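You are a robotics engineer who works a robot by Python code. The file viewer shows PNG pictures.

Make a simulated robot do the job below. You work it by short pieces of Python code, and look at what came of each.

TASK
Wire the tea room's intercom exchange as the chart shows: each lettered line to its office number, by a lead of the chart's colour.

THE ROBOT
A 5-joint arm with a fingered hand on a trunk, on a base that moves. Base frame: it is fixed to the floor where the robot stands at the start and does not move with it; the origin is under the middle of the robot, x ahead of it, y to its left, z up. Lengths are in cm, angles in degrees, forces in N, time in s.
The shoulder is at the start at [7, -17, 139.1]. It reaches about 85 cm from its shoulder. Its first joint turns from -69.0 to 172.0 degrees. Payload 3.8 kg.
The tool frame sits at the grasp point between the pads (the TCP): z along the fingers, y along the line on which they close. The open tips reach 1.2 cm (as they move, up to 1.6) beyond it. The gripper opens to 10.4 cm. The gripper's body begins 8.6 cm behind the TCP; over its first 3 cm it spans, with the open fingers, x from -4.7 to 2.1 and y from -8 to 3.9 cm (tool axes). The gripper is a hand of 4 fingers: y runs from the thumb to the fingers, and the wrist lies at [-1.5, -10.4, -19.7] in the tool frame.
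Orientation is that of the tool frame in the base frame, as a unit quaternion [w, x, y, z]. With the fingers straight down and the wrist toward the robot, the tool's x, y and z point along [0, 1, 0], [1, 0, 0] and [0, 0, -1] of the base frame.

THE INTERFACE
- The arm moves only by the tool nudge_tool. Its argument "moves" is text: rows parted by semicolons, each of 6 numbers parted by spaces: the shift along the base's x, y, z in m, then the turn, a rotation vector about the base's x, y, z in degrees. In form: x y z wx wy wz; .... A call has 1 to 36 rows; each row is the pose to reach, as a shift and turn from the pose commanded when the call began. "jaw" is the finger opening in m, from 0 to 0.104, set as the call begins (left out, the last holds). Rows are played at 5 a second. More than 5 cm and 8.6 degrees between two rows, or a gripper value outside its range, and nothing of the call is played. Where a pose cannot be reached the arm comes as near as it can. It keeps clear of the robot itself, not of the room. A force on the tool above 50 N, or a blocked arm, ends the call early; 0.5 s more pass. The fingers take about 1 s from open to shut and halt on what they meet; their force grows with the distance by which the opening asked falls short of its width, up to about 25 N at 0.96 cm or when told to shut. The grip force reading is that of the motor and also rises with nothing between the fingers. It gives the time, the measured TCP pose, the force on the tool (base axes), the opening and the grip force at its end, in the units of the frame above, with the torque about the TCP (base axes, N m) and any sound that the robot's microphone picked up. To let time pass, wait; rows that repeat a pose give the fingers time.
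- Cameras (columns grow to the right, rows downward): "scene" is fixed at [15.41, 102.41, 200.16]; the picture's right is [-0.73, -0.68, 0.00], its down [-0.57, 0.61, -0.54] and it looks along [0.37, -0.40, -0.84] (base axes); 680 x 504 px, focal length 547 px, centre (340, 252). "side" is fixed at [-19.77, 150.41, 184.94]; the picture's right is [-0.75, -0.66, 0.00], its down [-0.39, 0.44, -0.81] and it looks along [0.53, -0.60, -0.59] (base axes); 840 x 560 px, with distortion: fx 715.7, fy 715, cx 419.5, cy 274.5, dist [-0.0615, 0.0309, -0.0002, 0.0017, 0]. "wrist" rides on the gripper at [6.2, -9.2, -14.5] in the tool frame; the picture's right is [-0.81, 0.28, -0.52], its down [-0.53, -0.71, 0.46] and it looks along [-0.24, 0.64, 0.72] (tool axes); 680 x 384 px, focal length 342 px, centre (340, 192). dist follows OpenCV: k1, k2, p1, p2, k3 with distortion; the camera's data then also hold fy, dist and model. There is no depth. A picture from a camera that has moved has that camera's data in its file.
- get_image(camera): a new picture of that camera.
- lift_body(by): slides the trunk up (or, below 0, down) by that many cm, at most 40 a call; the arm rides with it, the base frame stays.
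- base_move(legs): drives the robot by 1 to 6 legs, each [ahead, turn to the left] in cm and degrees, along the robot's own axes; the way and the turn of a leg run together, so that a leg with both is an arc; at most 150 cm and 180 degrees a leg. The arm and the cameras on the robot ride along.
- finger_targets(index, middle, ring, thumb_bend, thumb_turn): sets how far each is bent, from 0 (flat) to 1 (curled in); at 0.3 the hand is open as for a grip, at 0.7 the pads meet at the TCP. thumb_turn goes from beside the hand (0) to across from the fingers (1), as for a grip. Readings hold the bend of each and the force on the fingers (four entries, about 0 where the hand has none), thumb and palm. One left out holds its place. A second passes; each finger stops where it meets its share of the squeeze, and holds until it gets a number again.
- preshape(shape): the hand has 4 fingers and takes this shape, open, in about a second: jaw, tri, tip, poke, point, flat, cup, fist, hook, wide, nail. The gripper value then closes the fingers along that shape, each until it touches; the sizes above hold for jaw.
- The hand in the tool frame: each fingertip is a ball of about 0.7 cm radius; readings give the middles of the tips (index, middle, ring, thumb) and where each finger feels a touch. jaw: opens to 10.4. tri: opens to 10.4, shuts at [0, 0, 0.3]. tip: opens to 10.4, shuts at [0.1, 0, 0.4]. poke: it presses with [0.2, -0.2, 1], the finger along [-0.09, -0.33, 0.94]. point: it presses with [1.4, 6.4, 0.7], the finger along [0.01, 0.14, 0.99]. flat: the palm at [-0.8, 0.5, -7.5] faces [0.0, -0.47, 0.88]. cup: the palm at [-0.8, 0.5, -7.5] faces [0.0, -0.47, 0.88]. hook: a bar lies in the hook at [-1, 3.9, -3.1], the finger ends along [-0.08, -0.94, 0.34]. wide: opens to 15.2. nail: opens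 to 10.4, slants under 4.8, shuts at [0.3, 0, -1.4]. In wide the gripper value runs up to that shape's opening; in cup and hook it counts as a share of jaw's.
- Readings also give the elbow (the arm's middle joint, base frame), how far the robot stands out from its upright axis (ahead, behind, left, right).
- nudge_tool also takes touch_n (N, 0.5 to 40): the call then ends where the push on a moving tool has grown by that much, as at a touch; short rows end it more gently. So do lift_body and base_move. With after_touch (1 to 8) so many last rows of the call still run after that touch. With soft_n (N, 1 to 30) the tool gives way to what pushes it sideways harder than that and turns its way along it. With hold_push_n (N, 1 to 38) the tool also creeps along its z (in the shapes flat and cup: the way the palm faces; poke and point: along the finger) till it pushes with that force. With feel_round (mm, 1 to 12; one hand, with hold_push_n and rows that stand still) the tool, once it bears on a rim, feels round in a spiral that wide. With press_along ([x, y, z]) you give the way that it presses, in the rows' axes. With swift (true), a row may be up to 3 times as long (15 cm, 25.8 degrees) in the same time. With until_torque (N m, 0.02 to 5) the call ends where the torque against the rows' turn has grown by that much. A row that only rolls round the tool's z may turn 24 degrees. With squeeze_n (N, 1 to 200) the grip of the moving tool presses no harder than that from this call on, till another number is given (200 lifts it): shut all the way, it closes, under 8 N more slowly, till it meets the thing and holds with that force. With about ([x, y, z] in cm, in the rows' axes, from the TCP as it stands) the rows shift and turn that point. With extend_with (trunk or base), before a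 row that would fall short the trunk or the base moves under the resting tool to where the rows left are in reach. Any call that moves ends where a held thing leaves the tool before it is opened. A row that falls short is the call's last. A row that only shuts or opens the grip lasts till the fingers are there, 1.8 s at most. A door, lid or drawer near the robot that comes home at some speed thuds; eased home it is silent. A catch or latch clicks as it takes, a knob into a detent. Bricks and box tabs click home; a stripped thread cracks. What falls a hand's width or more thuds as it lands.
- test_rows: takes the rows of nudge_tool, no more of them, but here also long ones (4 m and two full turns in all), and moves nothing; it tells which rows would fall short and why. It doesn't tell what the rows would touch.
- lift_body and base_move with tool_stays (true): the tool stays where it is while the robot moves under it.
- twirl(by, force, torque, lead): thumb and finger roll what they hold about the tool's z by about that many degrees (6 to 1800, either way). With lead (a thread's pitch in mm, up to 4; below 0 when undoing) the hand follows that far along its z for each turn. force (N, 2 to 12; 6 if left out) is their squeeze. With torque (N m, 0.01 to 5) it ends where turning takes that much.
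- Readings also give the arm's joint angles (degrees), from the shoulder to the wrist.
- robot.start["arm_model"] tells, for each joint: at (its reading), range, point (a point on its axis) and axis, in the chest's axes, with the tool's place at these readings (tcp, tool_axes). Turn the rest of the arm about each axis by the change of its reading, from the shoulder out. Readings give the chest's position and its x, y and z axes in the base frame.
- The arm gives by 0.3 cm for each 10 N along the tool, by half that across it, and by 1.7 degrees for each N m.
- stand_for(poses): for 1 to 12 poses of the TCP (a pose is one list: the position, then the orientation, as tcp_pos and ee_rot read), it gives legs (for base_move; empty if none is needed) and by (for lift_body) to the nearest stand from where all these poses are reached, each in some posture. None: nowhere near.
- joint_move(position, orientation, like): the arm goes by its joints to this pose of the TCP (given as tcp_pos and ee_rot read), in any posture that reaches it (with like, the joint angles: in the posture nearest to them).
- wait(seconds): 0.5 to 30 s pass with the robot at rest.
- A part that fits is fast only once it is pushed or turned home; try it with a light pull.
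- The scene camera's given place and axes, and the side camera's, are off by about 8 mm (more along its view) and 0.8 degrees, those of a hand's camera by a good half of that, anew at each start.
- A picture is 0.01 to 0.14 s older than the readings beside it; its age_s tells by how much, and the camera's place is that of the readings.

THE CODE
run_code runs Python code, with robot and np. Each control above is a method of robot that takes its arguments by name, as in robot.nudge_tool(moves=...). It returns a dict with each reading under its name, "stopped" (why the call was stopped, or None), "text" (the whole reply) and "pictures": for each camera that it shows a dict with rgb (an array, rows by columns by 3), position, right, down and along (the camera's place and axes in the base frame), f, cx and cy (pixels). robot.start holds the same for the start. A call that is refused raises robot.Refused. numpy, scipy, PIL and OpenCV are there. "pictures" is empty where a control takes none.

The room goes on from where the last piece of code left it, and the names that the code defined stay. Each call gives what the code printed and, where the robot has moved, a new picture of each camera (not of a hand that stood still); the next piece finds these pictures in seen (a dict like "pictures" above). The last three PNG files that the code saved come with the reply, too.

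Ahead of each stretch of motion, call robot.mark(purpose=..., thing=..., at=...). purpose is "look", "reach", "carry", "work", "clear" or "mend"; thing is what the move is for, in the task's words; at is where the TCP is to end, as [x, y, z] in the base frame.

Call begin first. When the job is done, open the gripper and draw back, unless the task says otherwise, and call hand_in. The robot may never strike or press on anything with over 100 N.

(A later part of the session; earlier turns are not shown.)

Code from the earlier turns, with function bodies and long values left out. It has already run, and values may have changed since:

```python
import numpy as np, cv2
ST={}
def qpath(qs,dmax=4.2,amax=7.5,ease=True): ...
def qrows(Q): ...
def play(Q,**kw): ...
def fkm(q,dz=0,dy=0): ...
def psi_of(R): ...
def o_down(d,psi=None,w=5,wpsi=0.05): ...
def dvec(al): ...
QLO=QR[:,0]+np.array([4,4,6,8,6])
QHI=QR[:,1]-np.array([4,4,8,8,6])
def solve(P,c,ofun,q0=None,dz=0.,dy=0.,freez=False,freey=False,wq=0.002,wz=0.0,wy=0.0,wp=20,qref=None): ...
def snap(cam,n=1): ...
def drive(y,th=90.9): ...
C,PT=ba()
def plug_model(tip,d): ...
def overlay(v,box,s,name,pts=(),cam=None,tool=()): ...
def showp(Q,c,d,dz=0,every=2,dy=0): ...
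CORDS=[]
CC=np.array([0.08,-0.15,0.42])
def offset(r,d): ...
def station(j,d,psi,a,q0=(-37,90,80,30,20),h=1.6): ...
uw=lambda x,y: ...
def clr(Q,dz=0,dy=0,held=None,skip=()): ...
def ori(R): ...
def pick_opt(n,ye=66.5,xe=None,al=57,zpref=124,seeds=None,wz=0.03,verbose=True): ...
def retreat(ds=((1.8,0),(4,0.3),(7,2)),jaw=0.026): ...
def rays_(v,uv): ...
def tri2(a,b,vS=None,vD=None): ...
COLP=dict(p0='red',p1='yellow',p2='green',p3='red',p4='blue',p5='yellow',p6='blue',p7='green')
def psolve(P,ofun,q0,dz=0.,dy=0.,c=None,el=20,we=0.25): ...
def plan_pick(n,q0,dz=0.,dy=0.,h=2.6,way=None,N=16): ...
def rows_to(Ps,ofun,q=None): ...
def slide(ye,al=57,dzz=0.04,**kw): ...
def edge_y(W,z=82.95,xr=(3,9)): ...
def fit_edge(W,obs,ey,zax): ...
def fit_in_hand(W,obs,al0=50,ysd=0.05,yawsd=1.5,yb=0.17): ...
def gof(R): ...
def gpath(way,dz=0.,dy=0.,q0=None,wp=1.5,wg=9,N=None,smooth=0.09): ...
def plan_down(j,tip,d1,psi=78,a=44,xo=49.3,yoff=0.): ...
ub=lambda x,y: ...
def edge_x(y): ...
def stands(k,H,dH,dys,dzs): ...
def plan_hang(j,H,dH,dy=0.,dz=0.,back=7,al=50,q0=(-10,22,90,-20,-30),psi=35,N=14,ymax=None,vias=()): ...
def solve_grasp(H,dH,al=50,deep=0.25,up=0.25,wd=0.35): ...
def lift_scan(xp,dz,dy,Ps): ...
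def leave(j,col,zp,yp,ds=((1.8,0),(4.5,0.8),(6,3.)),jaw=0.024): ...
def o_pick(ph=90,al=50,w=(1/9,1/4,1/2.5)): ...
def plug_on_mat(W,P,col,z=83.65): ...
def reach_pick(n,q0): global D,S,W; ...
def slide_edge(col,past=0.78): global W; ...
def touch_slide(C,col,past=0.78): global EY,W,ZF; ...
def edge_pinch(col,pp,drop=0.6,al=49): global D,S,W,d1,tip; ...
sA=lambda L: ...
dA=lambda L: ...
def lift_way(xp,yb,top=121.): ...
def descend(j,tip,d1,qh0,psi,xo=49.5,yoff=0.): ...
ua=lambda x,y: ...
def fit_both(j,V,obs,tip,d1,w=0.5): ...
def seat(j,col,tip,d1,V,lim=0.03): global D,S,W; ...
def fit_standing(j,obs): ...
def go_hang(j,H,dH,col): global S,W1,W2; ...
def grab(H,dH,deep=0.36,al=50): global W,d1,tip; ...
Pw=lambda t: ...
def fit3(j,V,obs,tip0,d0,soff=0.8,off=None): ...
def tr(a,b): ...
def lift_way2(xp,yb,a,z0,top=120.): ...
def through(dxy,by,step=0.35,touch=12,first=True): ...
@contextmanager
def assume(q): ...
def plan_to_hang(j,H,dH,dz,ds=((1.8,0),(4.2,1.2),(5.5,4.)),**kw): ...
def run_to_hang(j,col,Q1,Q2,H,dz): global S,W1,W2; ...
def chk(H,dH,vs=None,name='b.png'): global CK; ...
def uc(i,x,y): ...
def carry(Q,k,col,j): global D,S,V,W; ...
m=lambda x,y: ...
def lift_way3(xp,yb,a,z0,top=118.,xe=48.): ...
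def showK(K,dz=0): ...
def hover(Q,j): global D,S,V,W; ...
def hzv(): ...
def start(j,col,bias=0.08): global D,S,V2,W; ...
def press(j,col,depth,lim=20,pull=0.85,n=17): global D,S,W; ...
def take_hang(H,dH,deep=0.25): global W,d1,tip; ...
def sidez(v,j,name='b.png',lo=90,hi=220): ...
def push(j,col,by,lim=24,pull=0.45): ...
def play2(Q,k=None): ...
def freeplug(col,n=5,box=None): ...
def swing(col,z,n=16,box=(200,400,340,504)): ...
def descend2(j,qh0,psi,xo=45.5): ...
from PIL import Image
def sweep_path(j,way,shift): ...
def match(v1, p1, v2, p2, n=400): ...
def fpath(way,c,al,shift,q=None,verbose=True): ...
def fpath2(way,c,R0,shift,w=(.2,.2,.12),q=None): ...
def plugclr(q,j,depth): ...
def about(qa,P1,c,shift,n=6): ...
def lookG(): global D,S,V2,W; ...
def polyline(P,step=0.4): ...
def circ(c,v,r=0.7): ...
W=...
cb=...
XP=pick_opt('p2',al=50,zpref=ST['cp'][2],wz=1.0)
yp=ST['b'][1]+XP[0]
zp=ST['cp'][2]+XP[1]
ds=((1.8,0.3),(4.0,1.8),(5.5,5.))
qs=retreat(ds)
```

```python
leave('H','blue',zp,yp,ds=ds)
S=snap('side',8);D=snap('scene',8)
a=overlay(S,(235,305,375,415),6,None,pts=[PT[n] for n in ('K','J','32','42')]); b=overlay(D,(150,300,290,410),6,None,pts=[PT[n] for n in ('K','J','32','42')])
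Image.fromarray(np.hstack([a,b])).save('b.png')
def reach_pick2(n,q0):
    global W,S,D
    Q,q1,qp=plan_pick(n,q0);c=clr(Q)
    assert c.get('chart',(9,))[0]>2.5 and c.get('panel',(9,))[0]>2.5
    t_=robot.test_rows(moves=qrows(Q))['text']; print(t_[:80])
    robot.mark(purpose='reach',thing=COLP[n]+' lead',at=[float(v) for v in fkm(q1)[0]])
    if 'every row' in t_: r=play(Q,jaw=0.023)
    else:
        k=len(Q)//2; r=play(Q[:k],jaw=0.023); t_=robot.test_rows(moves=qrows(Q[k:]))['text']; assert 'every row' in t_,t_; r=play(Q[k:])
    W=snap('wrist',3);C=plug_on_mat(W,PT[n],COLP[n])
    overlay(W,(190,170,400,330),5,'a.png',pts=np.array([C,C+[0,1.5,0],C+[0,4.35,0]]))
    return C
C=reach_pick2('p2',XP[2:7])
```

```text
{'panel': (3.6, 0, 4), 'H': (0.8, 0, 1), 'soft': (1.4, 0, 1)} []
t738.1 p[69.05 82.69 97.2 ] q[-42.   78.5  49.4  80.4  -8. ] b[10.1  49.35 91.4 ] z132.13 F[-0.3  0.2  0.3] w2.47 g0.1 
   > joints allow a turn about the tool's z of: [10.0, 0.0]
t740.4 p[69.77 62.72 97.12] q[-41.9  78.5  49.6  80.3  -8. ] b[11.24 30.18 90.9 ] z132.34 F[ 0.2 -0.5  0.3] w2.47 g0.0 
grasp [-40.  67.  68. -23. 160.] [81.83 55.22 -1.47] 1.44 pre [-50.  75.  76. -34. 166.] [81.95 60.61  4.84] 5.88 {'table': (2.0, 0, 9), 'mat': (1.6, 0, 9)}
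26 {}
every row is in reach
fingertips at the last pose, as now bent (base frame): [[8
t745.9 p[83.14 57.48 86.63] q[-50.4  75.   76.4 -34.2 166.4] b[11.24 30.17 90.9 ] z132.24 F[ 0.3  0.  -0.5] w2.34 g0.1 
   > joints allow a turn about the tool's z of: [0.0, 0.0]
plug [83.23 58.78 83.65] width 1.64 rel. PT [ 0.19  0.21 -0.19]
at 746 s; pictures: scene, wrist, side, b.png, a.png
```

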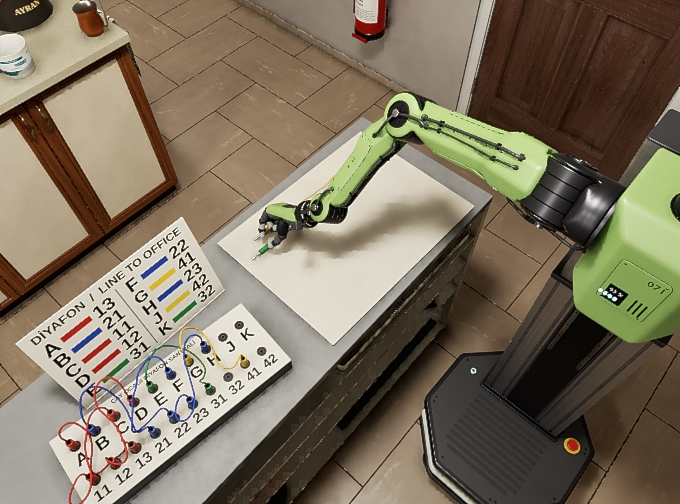

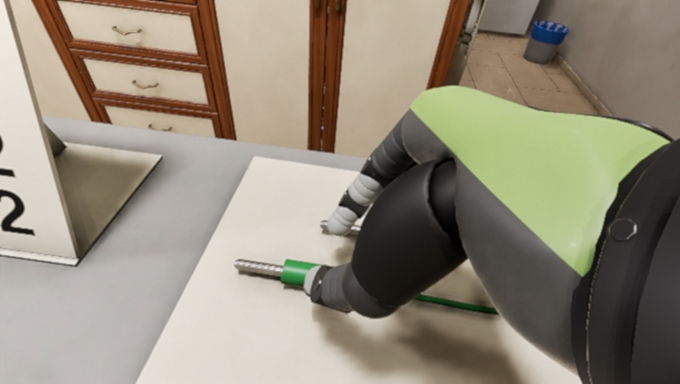

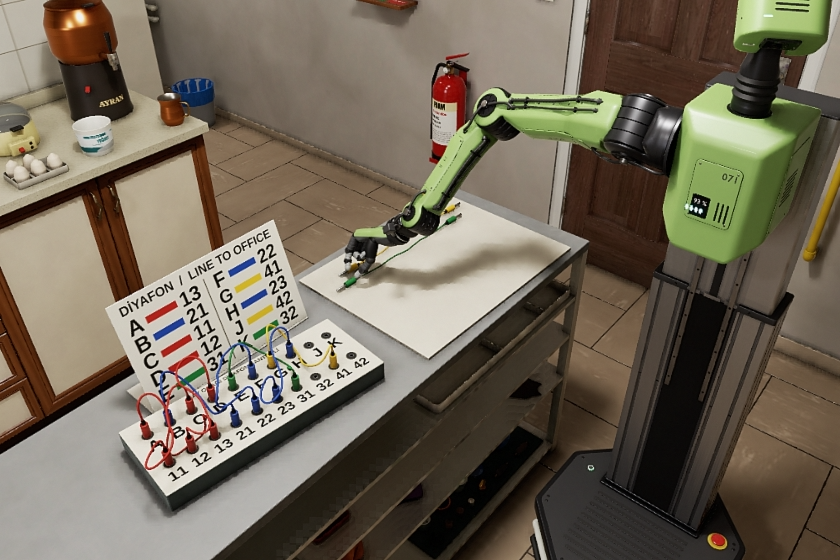

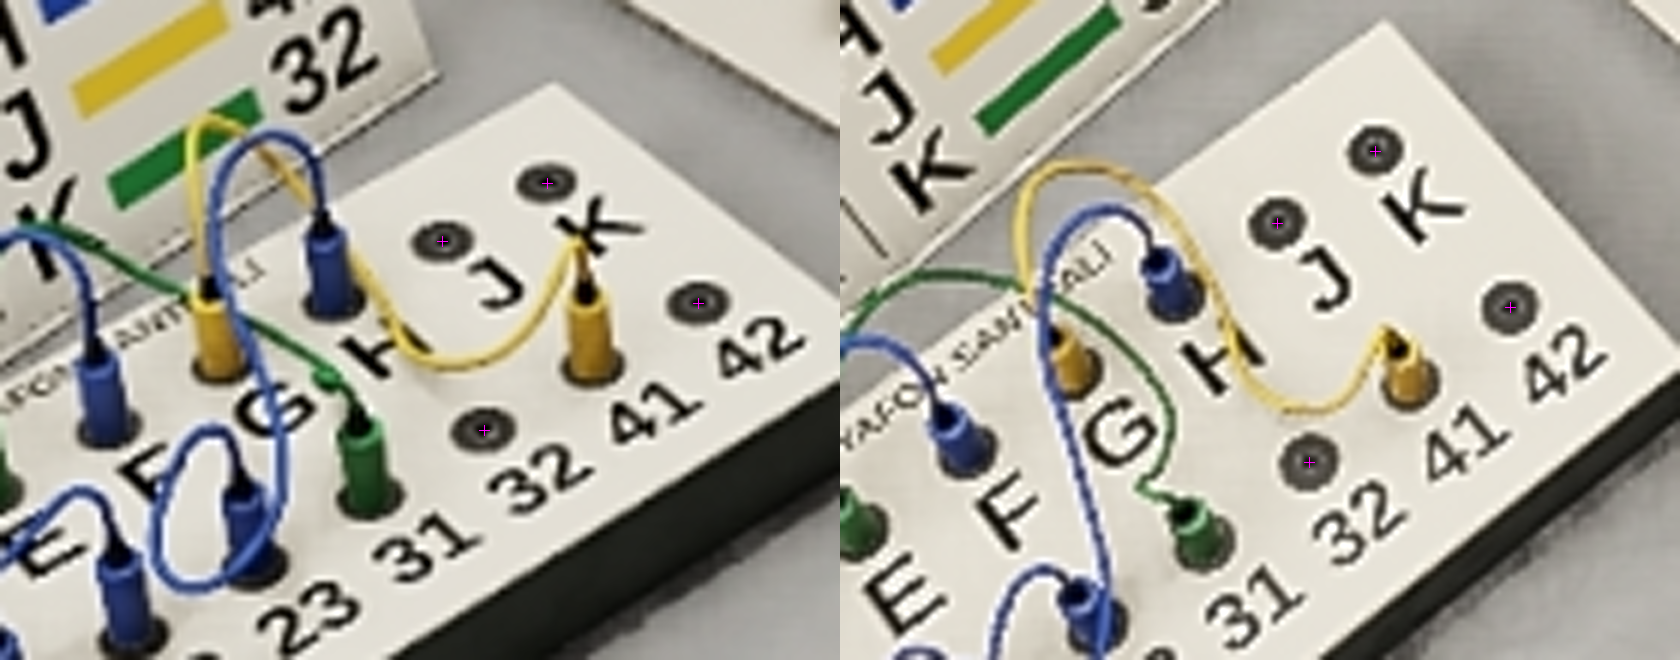

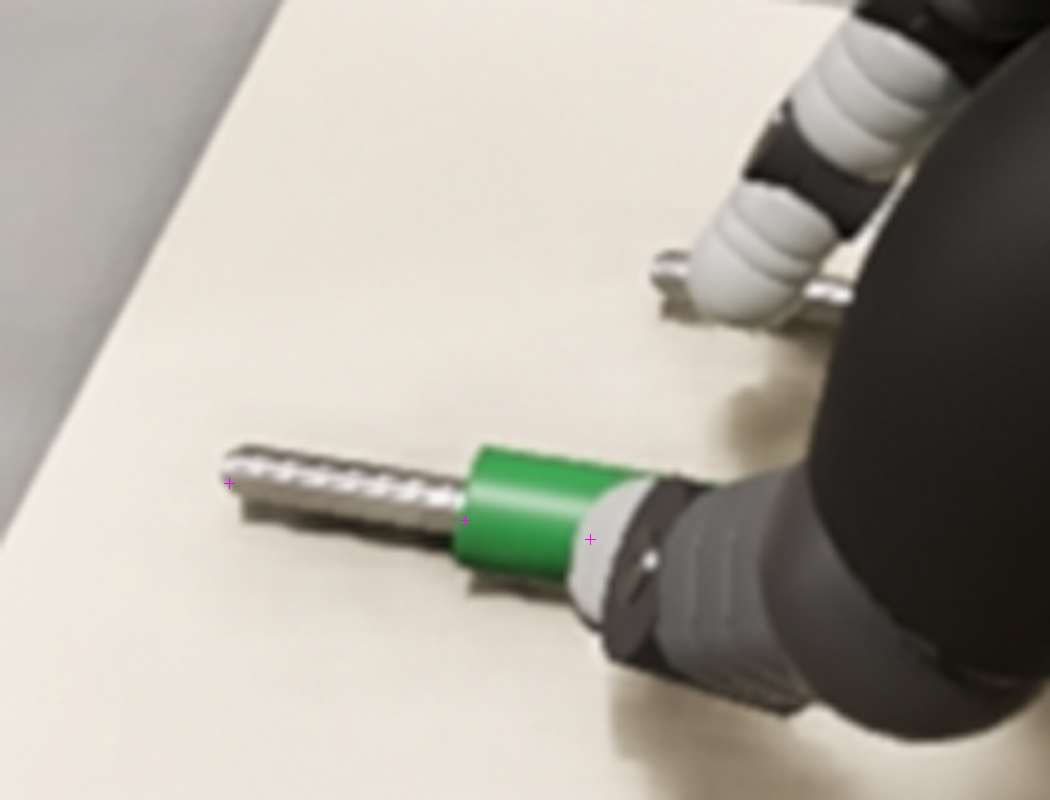

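```python
Pg_=np.array([C[0]-0.1,C[1]-0.2,0])
qs=rows_to([Pg_+[0,-.25,85.3],Pg_+[0,0,84.5],Pg_+[0,0,84.1],Pg_+[0,0,83.75],Pg_+[0,0,83.4]],o_pick(al=52))
for q in qs:
    p,R=fkm(q); print(np.round(q,1),np.round(p+R@CC,2),np.round(ori(R),1))
print(robot.test_rows(moves=qrows(qs))['text'][:60])
```

```text
[-46.1  71.4  71.3 -25.3 166. ] [83.13 58.33 85.3 ] [81.5 56.4 -0.8]
[-42.3  68.5  68.5 -22.6 160.8] [83.13 58.58 84.5 ] [82.9 56.  -1.1]
[-40.9  67.4  67.2 -21.2 158.6] [83.13 58.58 84.1 ] [83.8 56.  -1.2]
[-39.7  66.4  66.  -19.9 156.6] [83.13 58.58 83.75] [84.5 56.  -1.2]
[-38.5  65.5  64.7 -18.4 154.7] [83.13 58.58 83.4 ] [85.3 56.  -1.3]
every row is in reach
fingertips at the last pose, as now be
at 746 s; pictures: scene, wrist, side
```

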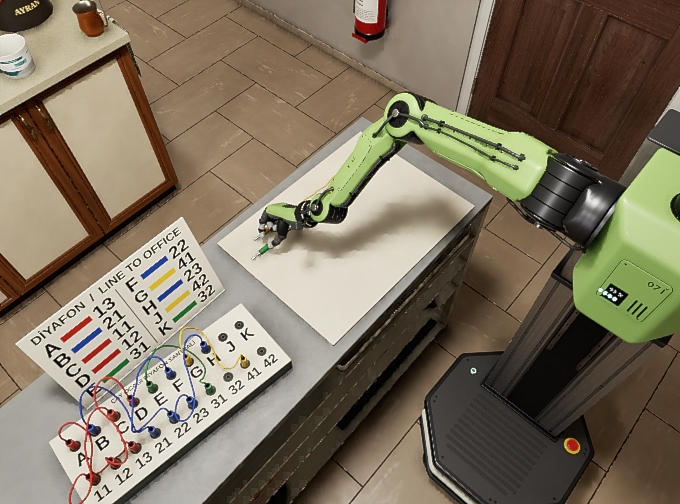

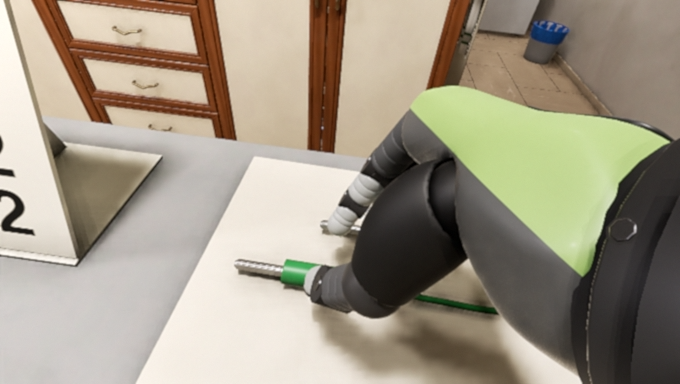

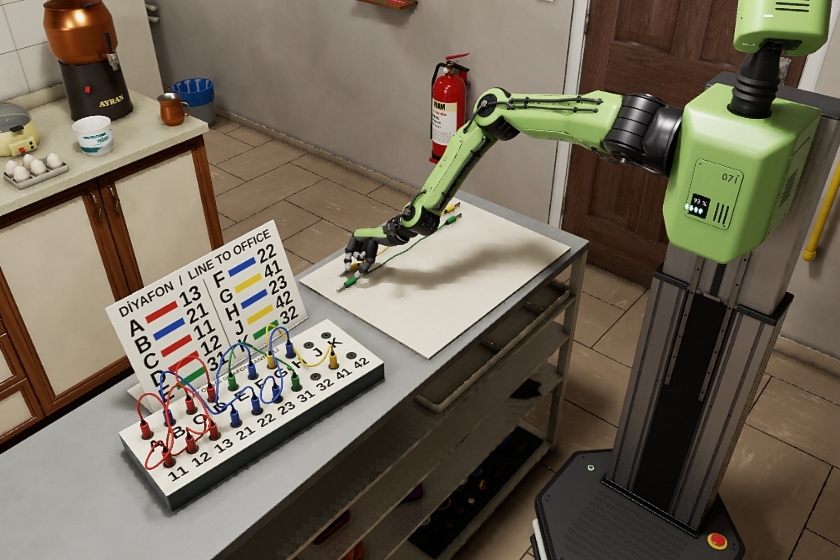

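```python
pp,cp=touch_slide(C,'green',past=0.78); print(pp,cp,ori(ST['R']))
```

```text
edge [65.89 65.8  65.83 65.77 65.83 65.86 65.86]
t748.0 p[83.27 58.35 84.1 ] q[-39.6  66.6  65.9 -19.4 156.4] b[11.24 30.17 90.9 ] z132.24 F[0.9 0.8 1. ] w2.42 g0.0 STOP: stopped in row 5: the force on the tool changed by as much as was asked; the commanded pose now lies on the row's line, as far along as the tool got
   > touch: [[-0.52, 1.94, 1.06], -, -, -]
   > joints allow a turn about the tool's z of: [0.0, 0.0]
   > stopped in row 5: the force on the tool changed by as much as was asked; the commanded pose now lies on the row's line, as far along as the tool got
t749.5 p[83.29 58.31 84.1 ] q[-39.7  66.6  65.9 -19.4 156.5] b[11.24 30.17 90.9 ] z132.24 F[0.  0.2 1.4] w0.97 g2.9 
   > mean force: [0.2, 0.13, 1.23]
   > touch: [[-0.15, 0.83, 0.61], -, -, [-0.03, -0.79, 0.39]]
   > joints allow a turn about the tool's z of: [0.0, 0.0]
flat pinch [83.16 58.54 83.88] offset 0.58 [3.9, 0.0, 0.1, 0.0, 3.1, 0.0]
slide end [-18.  57.  56. -16. 138.] [86.73 48.79  0.98] 0.9
t751.4 p[83.25 66.28 84.08] q[-18.1  57.5  55.7 -15.8 138.5] b[11.24 30.17 90.9 ] z132.24 F[-0.2  0.7 -0.2] w0.96 g2.5 
   > touch: [[0.03, 0.64, 0.4], -, -, [0.04, -0.83, 0.41]]
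   > joints allow a turn about the tool's z of: [0.0, 0.0]
offset 0.21 [83.12 66.53 83.88] [3.2, 0.0, 0.0, 0.0, 3.1, 0.0]
edge [65.71 65.74 65.74 65.71 65.71 65.77]
plug [83.28 66.89 83.65] width 1.76 rel. PT [-0.02  0.33 -0.3 ]
pinch past edge 0.83, centre past edge 1.10 z 83.95395453979994 83.80034119251305
0.8347804952812368 1.100280530166117 [86.81 48.72  0.88]
at 751 s; pictures: scene, wrist, side, a.png
```

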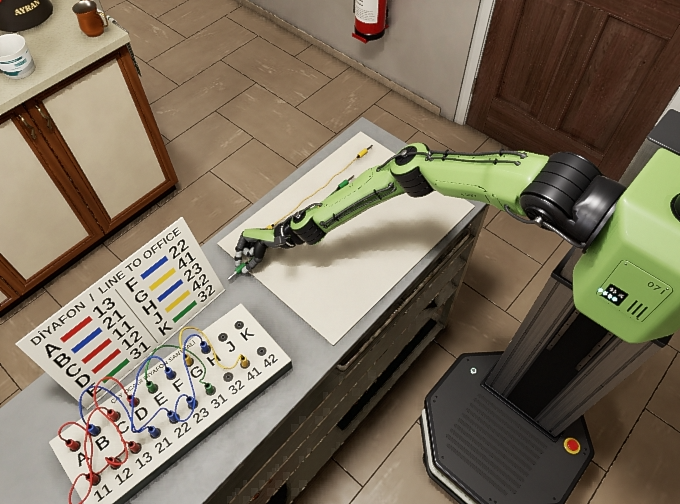

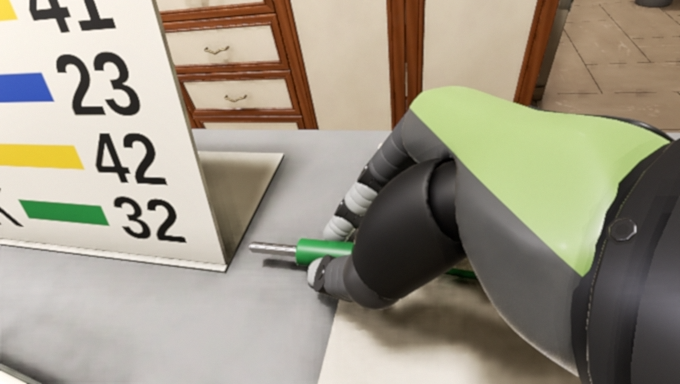

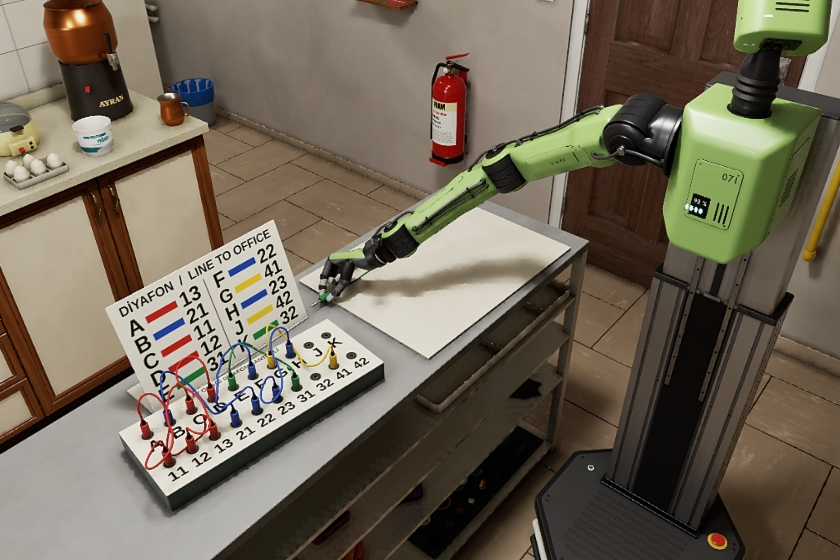

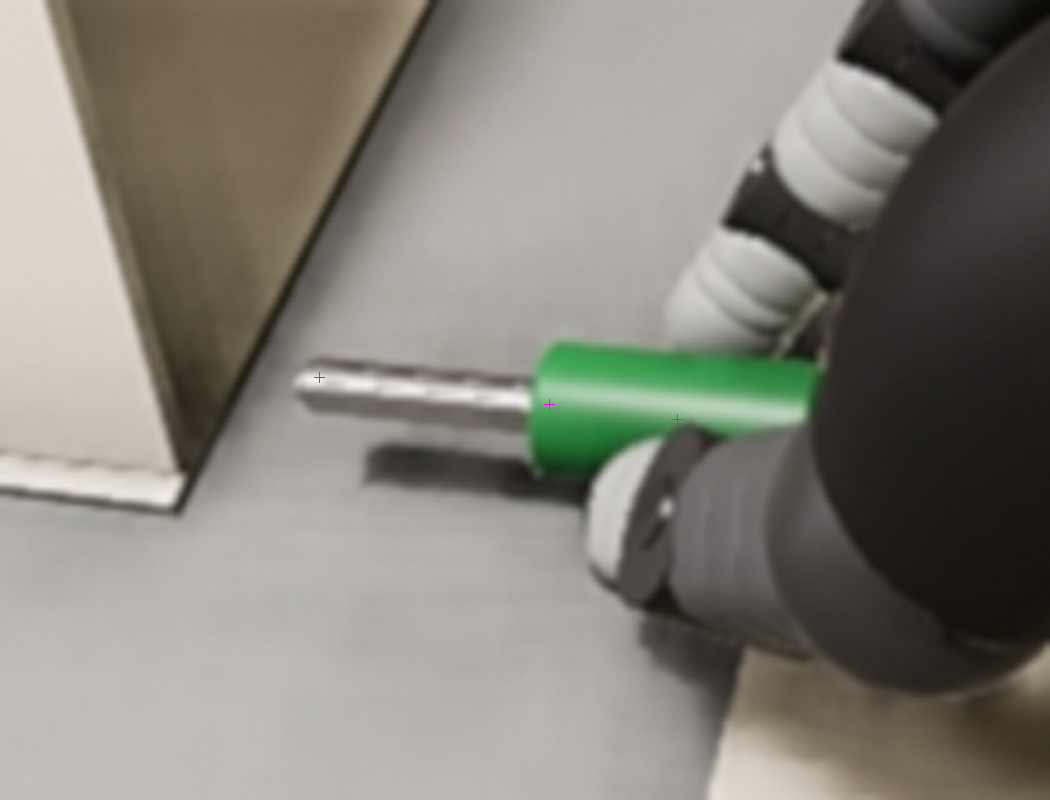

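```python
o=edge_pinch('green',pp,drop=0.38)
print(ST['p'],ST['tips'][[0,3]])
```

```text
[-17.  57.  55. -16. 138.] [86.15 48.56  0.54] 0.15
t752.9 p[83.3  66.12 83.73] q[-17.3  56.8  55.1 -16.2 138. ] b[11.24 30.17 90.9 ] z132.24 F[ 0.5  0.5 -0.8] w1.78 g0.0 
   > joints allow a turn about the tool's z of: [0.0, 0.0]
t754.4 p[83.3  66.14 83.75] q[-17.3  56.8  55.1 -16.2 138. ] b[11.24 30.17 90.9 ] z132.24 F[-0.5 -0.3 -0.2] w0.65 g5.3 
   > mean force: [-0.32, 0.06, 0.19]
   > touch: [[0.07, 0.67, 0.44], -, -, [0.05, -0.85, 0.4]]
   > joints allow a turn about the tool's z of: [0.0, 0.0]
offset 0.04 [83.1  66.44 83.49] [86.18 48.79  0.73]
[83.3  66.14 83.75] [[ 0.09  0.97  0.47]
 [ 0.   -1.42  0.29]]
at 754 s; pictures: scene, wrist, side, a.png
```

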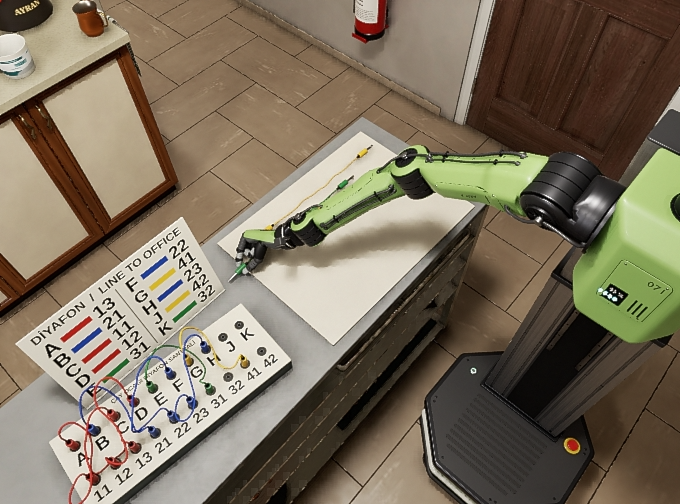

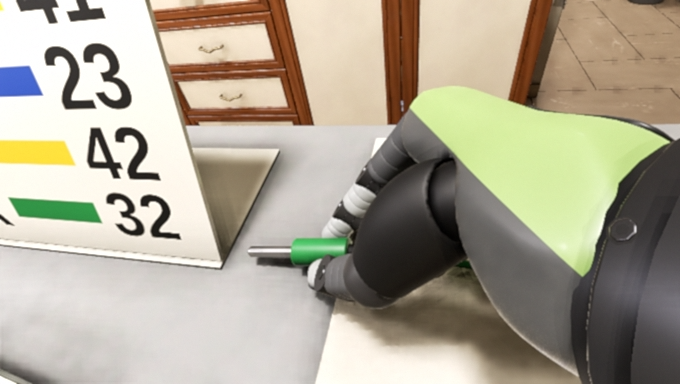

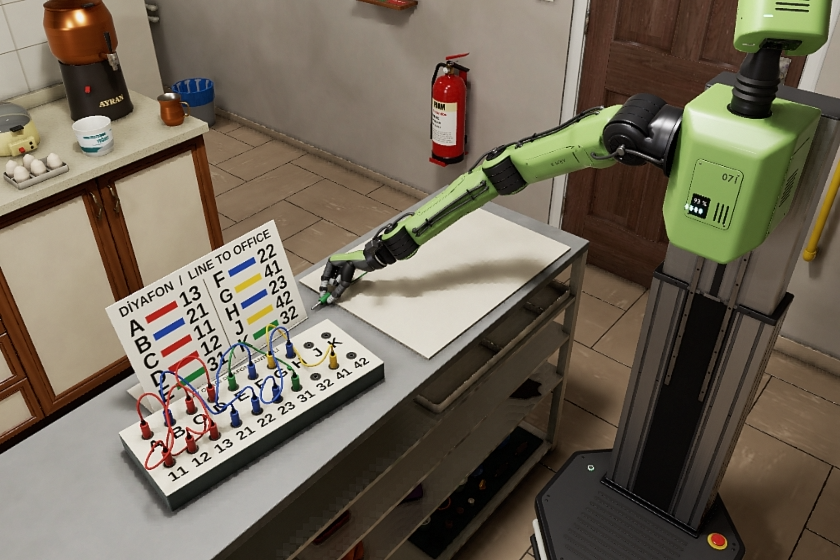

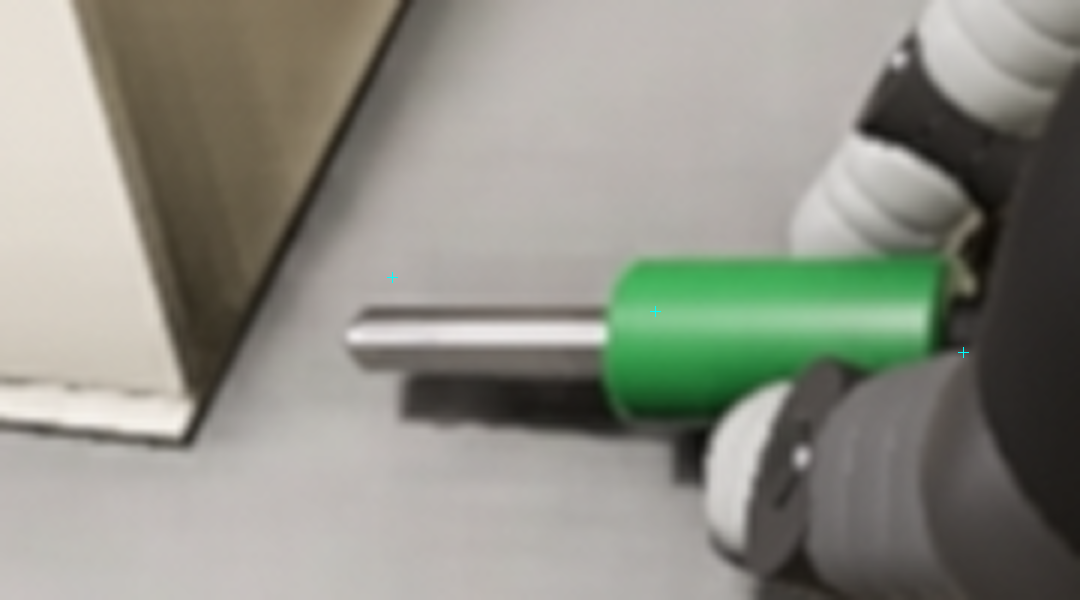

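```python
tip,d1=fit_in_hand(W,[(0.3,uw(378,338),0.5),(None,uw(590,340),0.4),(2.85,uw(627,340),0.8),(5.85,uw(930,340),1.5)],al0=42,yawsd=2)
print(ST['R']@d1)
yb=ST['b'][1]
def lift_way4(xp,ye,z0,top=117.,xe=47.5):
    f=lambda s:66.4+(ye-66.4)*s
    zs=np.linspace(z0,top,6)
    return [((xp-0.2,65.6,zs[1]),(-0.55,0,0.83),(-30,65,65,-15,135)),
       ((xp-0.8,64.8,zs[2]+0.5),(-0.33,0.08,0.92),(-40,80,60,10,120)),
       ((xp-2,64.5,zs[3]+1),(0.02,0.15,0.95),(-45,100,55,45,85)),
       ((xp-6,f(0.2),zs[4]+1),(0.35,0.15,0.9),(-45,105,50,70,40)),
       (((xp-6+xe)/2+1,f(0.6),top-0.5),(0.62,0.12,0.76),(-42,108,55,85,5)),
       ((xe,ye,top-1),(0.74,0.12,0.65),(-40,112,72,85,-15))]
for a in (43,47):
    K=gpath(lift_way4(83.1,yb+a,83.5),wg=9); showK(K)
    Q=qpath(K,dmax=4,amax=8.4,ease=False); print(len(Q),clr(Q[1:],held=tip))
```

```text
alpha 42.7 yaw -5.5 along 0.63 offset -0.01 y -0.01 ct [ 0.04 -0.05  0.38] res [ 0.8 -0.3 -0.  -1.2  0.1  0.1  0.5 -0.3 -2.8]
[-0.03  0.99 -0.11]
[-17.  57.  55. -16. 138.] [83.2 66.5 83.5] [-0.66 -0.01  0.75] psi 85
[-34.  72.  54.  12. 137.] [82.9 65.5 90.3] [-0.58 -0.06  0.81] psi 110
[-47.  88.  45.  39. 122.] [82.2 64.6 97.5] [-0.32 -0.05  0.95] psi 143
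[-54. 100.  34.  68.  82.] [ 81.2  64.5 104.5] [0.02 0.02 1.  ] psi -22
[-52. 106.  30.  90.  34.] [ 77.1  67.9 111.2] [0.35 0.02 0.94] psi 72
[-47. 113.  45. 107.  -2.] [ 63.5  71.4 116. ] [ 0.65 -0.05  0.76] psi 128
[-49. 127.  68. 103. -30.] [ 47.5  73.3 116. ] [0.8  0.05 0.6 ] psi 160
33 {}
[-17.  57.  55. -16. 138.] [83.2 66.5 83.5] [-0.66 -0.01  0.75] psi 85
[-33.  72.  54.  12. 136.] [82.9 65.5 90.3] [-0.58 -0.06  0.81] psi 110
[-46.  88.  45.  39. 122.] [82.2 64.6 97.5] [-0.33 -0.05  0.94] psi 142
[-54. 100.  34.  67.  82.] [ 81.2  64.5 104.5] [0.02 0.02 1.  ] psi -23
[-53. 107.  30.  90.  33.] [ 77.1  68.7 111.2] [0.35 0.06 0.94] psi 68
[-52. 118.  41. 107.  -8.] [ 63.4  73.4 116.2] [0.61 0.05 0.79] psi 128
[-57. 138.  57. 107. -41.] [ 47.5  77.1 116. ] [0.73 0.15 0.67] psi 167
35 {}
at 754 s; pictures: none, as the robot has not moved
```

```python
for ye in (66.5,):
    w=lift_way4(83.1,ye,83.5)
    w[3]=((77,65,111.3),(0.35,0.05,0.9),(-52,106,30,90,34)); w[4]=((63.5,66,116.5),(0.65,-0.1,0.74),(-47,113,45,107,-2)); w[5]=((47.5,68,116),(0.78,-0.1,0.6),(-49,127,68,103,-30))
    K=gpath(w,wg=7); showK(K)
    Q=qpath(K,dmax=4,amax=8.4,ease=False); print(len(Q),clr(Q[1:],held=tip))
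print(robot.test_rows(moves=qrows(Q[:14]))['text'][:60])
```

```text
[-17.  57.  55. -16. 138.] [83.2 66.5 83.5] [-0.66 -0.01  0.75] psi 85
[-32.  71.  53.  13. 134.] [82.9 65.5 90.3] [-0.57 -0.08  0.81] psi 110
[-44.  86.  45.  40. 118.] [82.2 64.7 97.5] [-0.32 -0.1   0.94] psi 137
[-49.  96.  34.  67.  84.] [ 81.1  64.4 104.6] [-0.01 -0.08  1.  ] psi 115
[-45.  99.  30.  92.  49.] [ 77.   65.2 111.2] [ 0.26 -0.16  0.95] psi 92
[-38. 103.  47. 107.  24.] [ 63.7  67.9 115.3] [ 0.5  -0.34  0.8 ] psi 134
[-42. 114.  75. 105. -13.] [ 47.5  68.1 116. ] [ 0.82 -0.22  0.53] psi 160
31 {}
every row is in reach
fingertips at the last pose, as now be
at 754 s; pictures: scene, wrist, side
```

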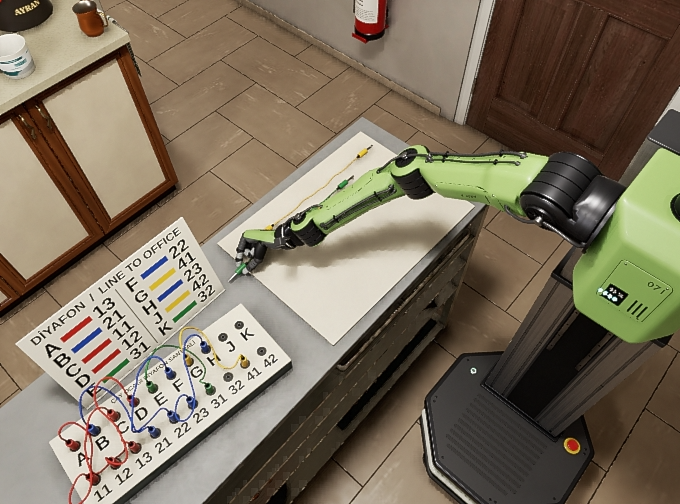

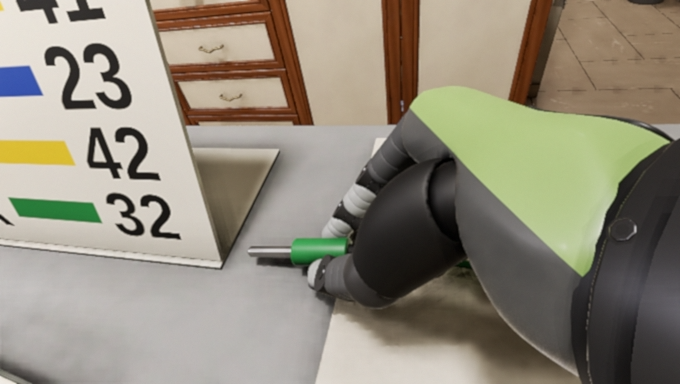

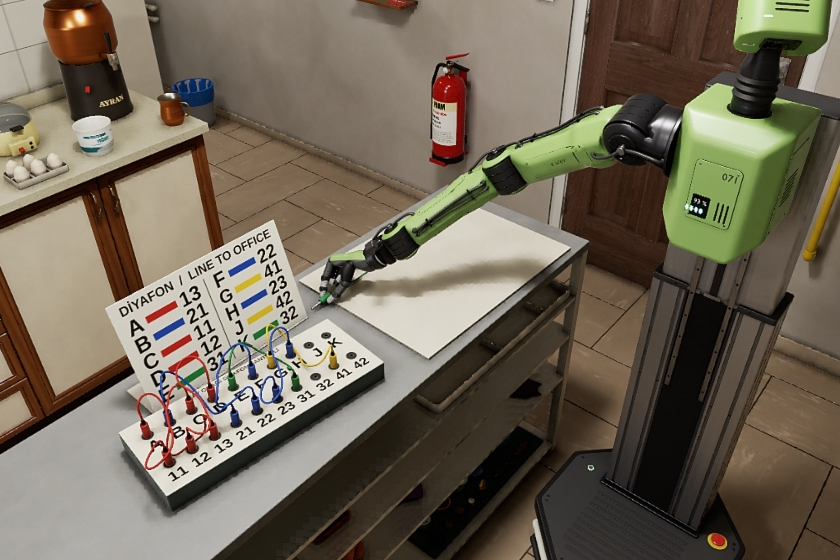

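```python
robot.mark(purpose='carry',thing='green lead, to office 32',at=[float(v) for v in PT['32']+[0,0,7]])
r=play2(Q,14); print('offset',offset(r,d1),ST['tips'][[0,3]])
W=snap('wrist',3); S=snap('side',2)
overlay(W,(190,195,370,295),6,'a.png',tool=plug_model(tip,d1));
```

```text
t758.1 p[ 81.42  64.55 104.71] q[-48.8  95.8  34.8  65.6  85.9] b[11.24 30.17 90.9 ] z132.24 F[ 0.1 -1.   0.3] w0.65 g6.1 
   > touch: [[0.12, 0.59, 0.38], -, -, [-0.01, -0.91, 0.25]]
   > joints allow a turn about the tool's z of: [0.0, 0.0]
t762.0 p[ 47.75  67.71 116.25] q[-41.9 113.9  75.6 105.1 -13.4] b[11.24 30.17 90.9 ] z132.24 F[-1.   0.1  0.5] w0.68 g3.6 
   > touch: [[0.21, 0.55, 0.48], -, -, [0.04, -0.8, 0.32]]
   > joints allow a turn about the tool's z of: [0.0, 0.0]
offset -0.16418953590410992 [[ 0.08  1.12  0.51]
 [ 0.03 -1.4   0.34]]
at 762 s; pictures: scene, wrist, side, a.png
```

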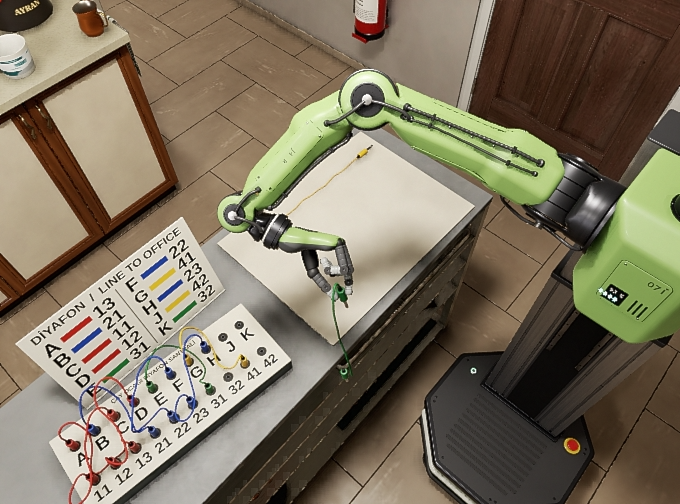

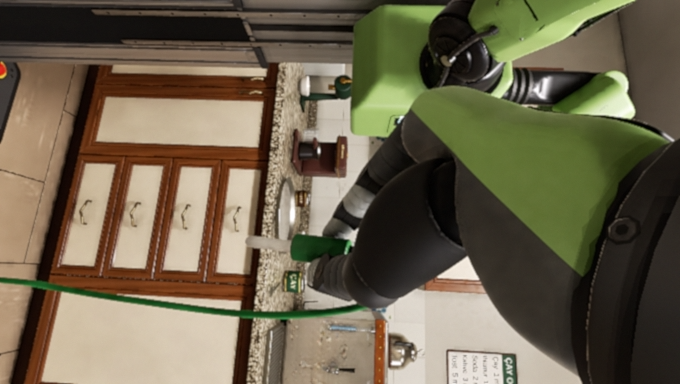

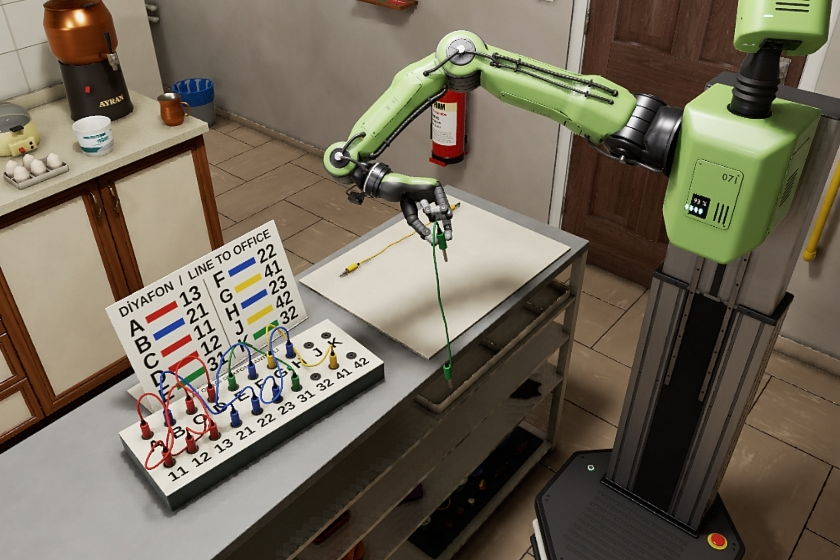

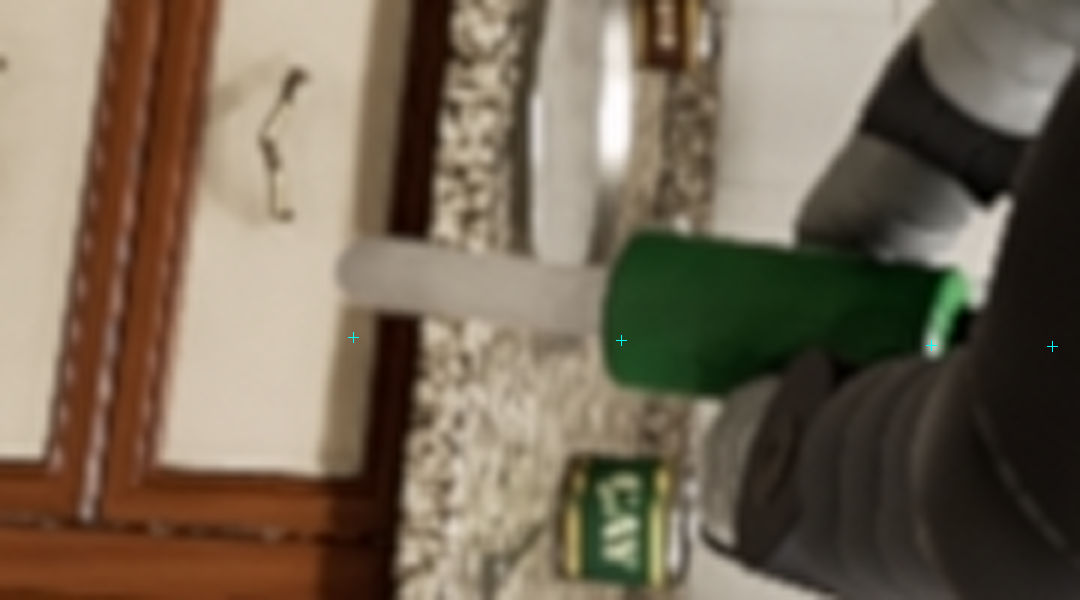

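```python
tip,d1=fit_in_hand(W,[(0.3,uw(370,272),0.5),(None,uw(580,302),0.4),(2.85,uw(627,309),0.8),(5.85,uw(945,350),1.5)],al0=52,yawsd=2)
for ybb in (42,44,46,48,50):
    dy=ybb-ST['b'][1]
    q,_,_,c=solve(PT['32']+[0,0,-0.75],tip,o_down(d1,None,2),q0=(-38,82,76,42,0),dy=dy)
    print(ybb,np.round(q),'psi %.0f'%psi_of(fkm(q,0,dy)[1]),round(c,2),clr([q],-2.3,dy))
```

```text
alpha 52.0 yaw -3.3 along 0.54 offset 0.03 y -0.01 ct [0.06 0.03 0.43] res [ 0.5 -0.1 -0.1 -0.5 -0.2 -0.3  0.4 -0.2 -1.6]
42 [-31.  68.  87.  12.   2.] psi 58 0.0 {'panel': (2.1, 0, 4), '41': (0.2, 0, 5), 'soft': (-0.5, 0, 1)}
44 [-34.  71.  82.  26.  -1.] psi 68 0.0 {'panel': (2.1, 0, 4), '41': (0.7, 0, 5), 'soft': (-0.7, 0, 1)}
46 [-37.  73.  78.  36.  -3.] psi 74 0.0 {'panel': (2.1, 0, 4), '41': (1.2, 0, 5), 'soft': (-0.7, 0, 1)}
48 [-39.  74.  74.  44.  -6.] psi 80 0.0 {'panel': (2.1, 0, 4), 'soft': (-0.7, 0, 1)}
50 [-42.  75.  72.  51.  -8.] psi 85 0.0 {'panel': (2.1, 0, 4), 'soft': (-0.7, 0, 1)}
at 762 s; pictures: none, as the robot has not moved
```

```python
robot.mark(purpose='carry',thing='green lead, to office 32',at=[float(v) for v in PT['32']+[0,0,7]])
drive(48.0)
W=snap('wrist',3); S=snap('side',2)
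overlay(W,(190,195,370,295),6,'a.png',tool=plug_model(tip,d1))
qh0,_,_,c=solve(PT['32']+[0,0,1.9],tip,o_down(d1,None,2),q0=(-40,78,72,50,-6)); psi=psi_of(fkm(qh0)[1]); print(np.round(qh0),psi,c)
Q=descend2('32',qh0,psi)
showp(Q,CC,d1,every=2)
```

```text
t764.0 p[ 47.4   86.02 116.15] q[-41.8 113.8  75.6 105.  -13.5] b[10.58 48.27 91.1 ] z132.15 F[-0.6 -0.1 -0.7] w0.62 g3.3 
   > touch: [[0.16, 0.58, 0.44], -, -, [0.02, -0.92, 0.32]]
[-41.  79.  71.  55.  -6.] 88.98533375528 6.920534559376422e-05
16 [-41.  79.  71.  55.  -6.] psi 89 {'soft': (0.7, 15, 19)} home {'panel': (2.2, 0, 4), '41': (1.4, 0, 3), 'soft': (-0.5, 0, 1)}
every row is in reach
fingertips at the last pose, as now be
[-43 115  77 104 -15] pinch [ 46.3  86.  115.5] pin [-0.15 -0.11 -0.98] g [ 0.82 -0.22  0.53] psi 162
[-45 117  78 103 -20] pinch [ 45.6  86.  114.6] pin [-0.15 -0.07 -0.99] g [ 0.83 -0.18  0.52] psi 163
[-52 121  76  97 -36] pinch [ 45.7  87.7 110.8] pin [-0.11  0.1  -0.99] g [0.86 0.   0.51] psi 161
[-55 119  79  84 -38] pinch [ 46.   88.6 105.4] pin [ 0.01  0.18 -0.98] g [0.82 0.11 0.56] psi 152
[-55 113  78  74 -35] pinch [ 49.5  89.5 102. ] pin [ 0.12  0.2  -0.97] g [0.79 0.18 0.59] psi 137
[-53 105  76  71 -28] pinch [ 53.8  88.9 100.1] pin [ 0.15  0.13 -0.98] g [0.78 0.14 0.61] psi 124
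[-51  97  74  67 -20] pinch [57.2 87.9 98. ] pin [ 0.14  0.05 -0.99] g [0.78 0.09 0.62] psi 112
[-47  89  73  64 -12] pinch [59.1 87.7 96.8] pin [ 0.06  0.01 -1.  ] g [ 0.78 -0.    0.62] psi 104
[-42  81  71  58  -7] pinch [61.7 87.8 94.7] pin [-0.  0. -1.] g [ 0.79 -0.06  0.61] psi 93
[-41  79  71  55  -6] pinch [62.7 87.8 93.9] pin [-0. -0. -1.] g [ 0.79 -0.06  0.61] psi 89
at 765 s; pictures: scene, wrist, side, a.png
```

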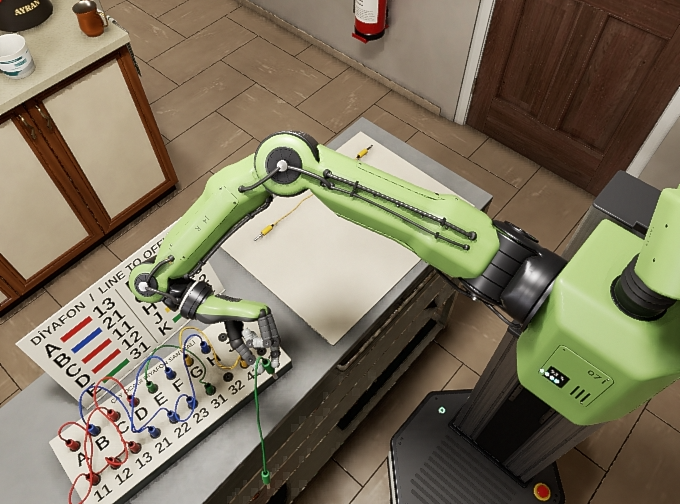

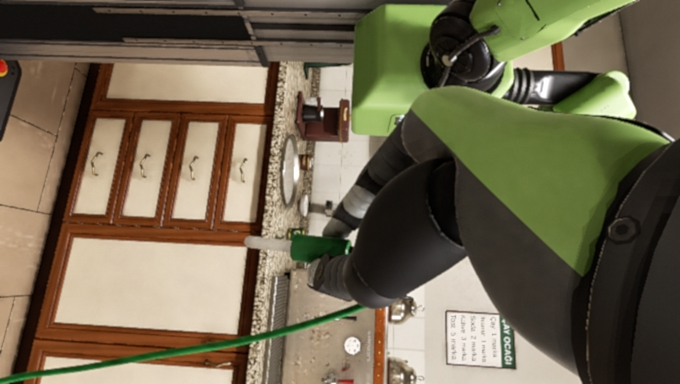

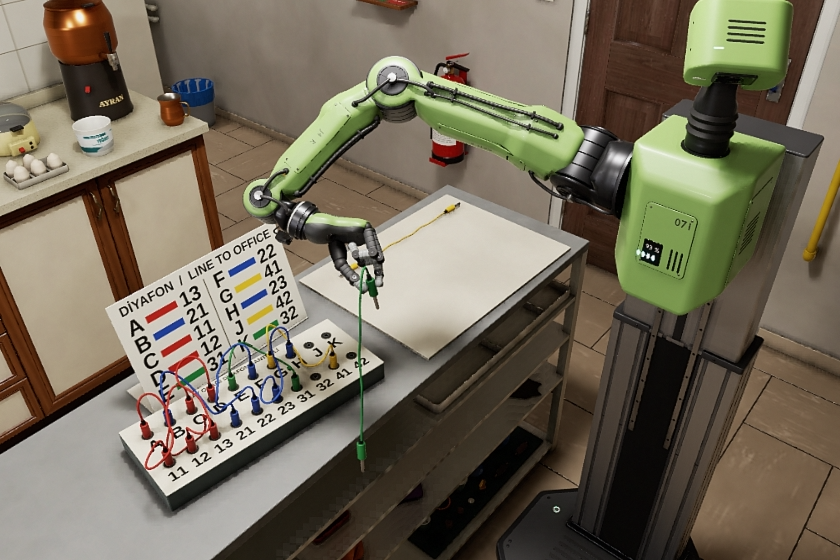

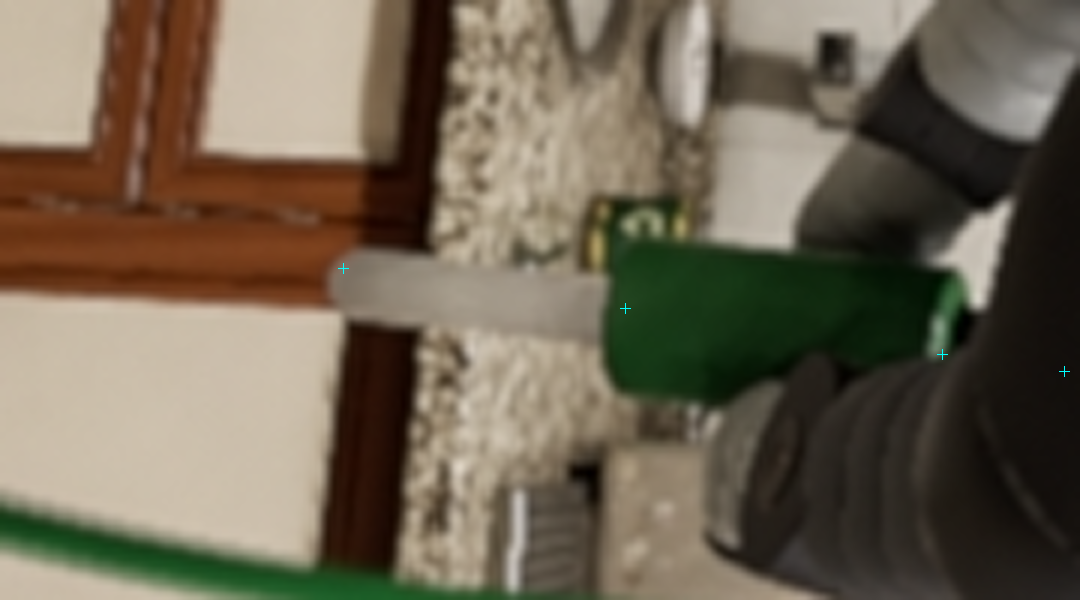

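```python
print(ST['finger forces'],ST['bend'],ST['tips'][[0,3]])
t_,d_=fit_in_hand(W,[(0.3,uw(363,285),0.5),(None,uw(580,310),0.4),(2.85,uw(625,316),0.8),(5.85,uw(942,352),1.5)],al0=52,yawsd=2)
print(t_,tip)
```

```text
[4.7, 0.1, 0.0, 0.0, 4.9, 0.0] [0.65, 0.97, 0.99, 0.66, 1.0] [[ 0.08  1.12  0.51]
 [ 0.08 -1.49  0.31]]
alpha 51.7 yaw -4.4 along 0.54 offset 0.03 y -0.02 ct [ 0.08 -0.01  0.41] res [ 0.7 -0.3  0.1 -0.9 -0.2 -0.2  0.2 -0.3 -2.2]
[ 3.88 -0.41  3.45] [ 3.89 -0.26  3.45]
at 765 s; pictures: none, as the robot has not moved
```

```python
hover(Q,'32')
```

```text
t771.5 p[62.59 87.33 94.32] q[-41.3  79.4  70.6  55.1  -6.5] b[10.58 48.27 91.1 ] z132.50 F[-0.4  0.6 -0.7] w0.81 g2.8 
   > touch: [[0.21, 0.5, 0.31], -, -, [0.13, -0.93, 0.31]]
   > joints allow a turn about the tool's z of: [0.0, -10.0]
offset -0.19377968015739175
32 0.63 [-0.06  0.  ]; 42 0.79 [-0.05 -0.02]; 
shift [ 0.05  0.03 -0.02 -0.02 -0.01 -0.02] res [-0.1  0.   0.1 -0. ]
at 772 s; pictures: scene, wrist, side, a.png
```

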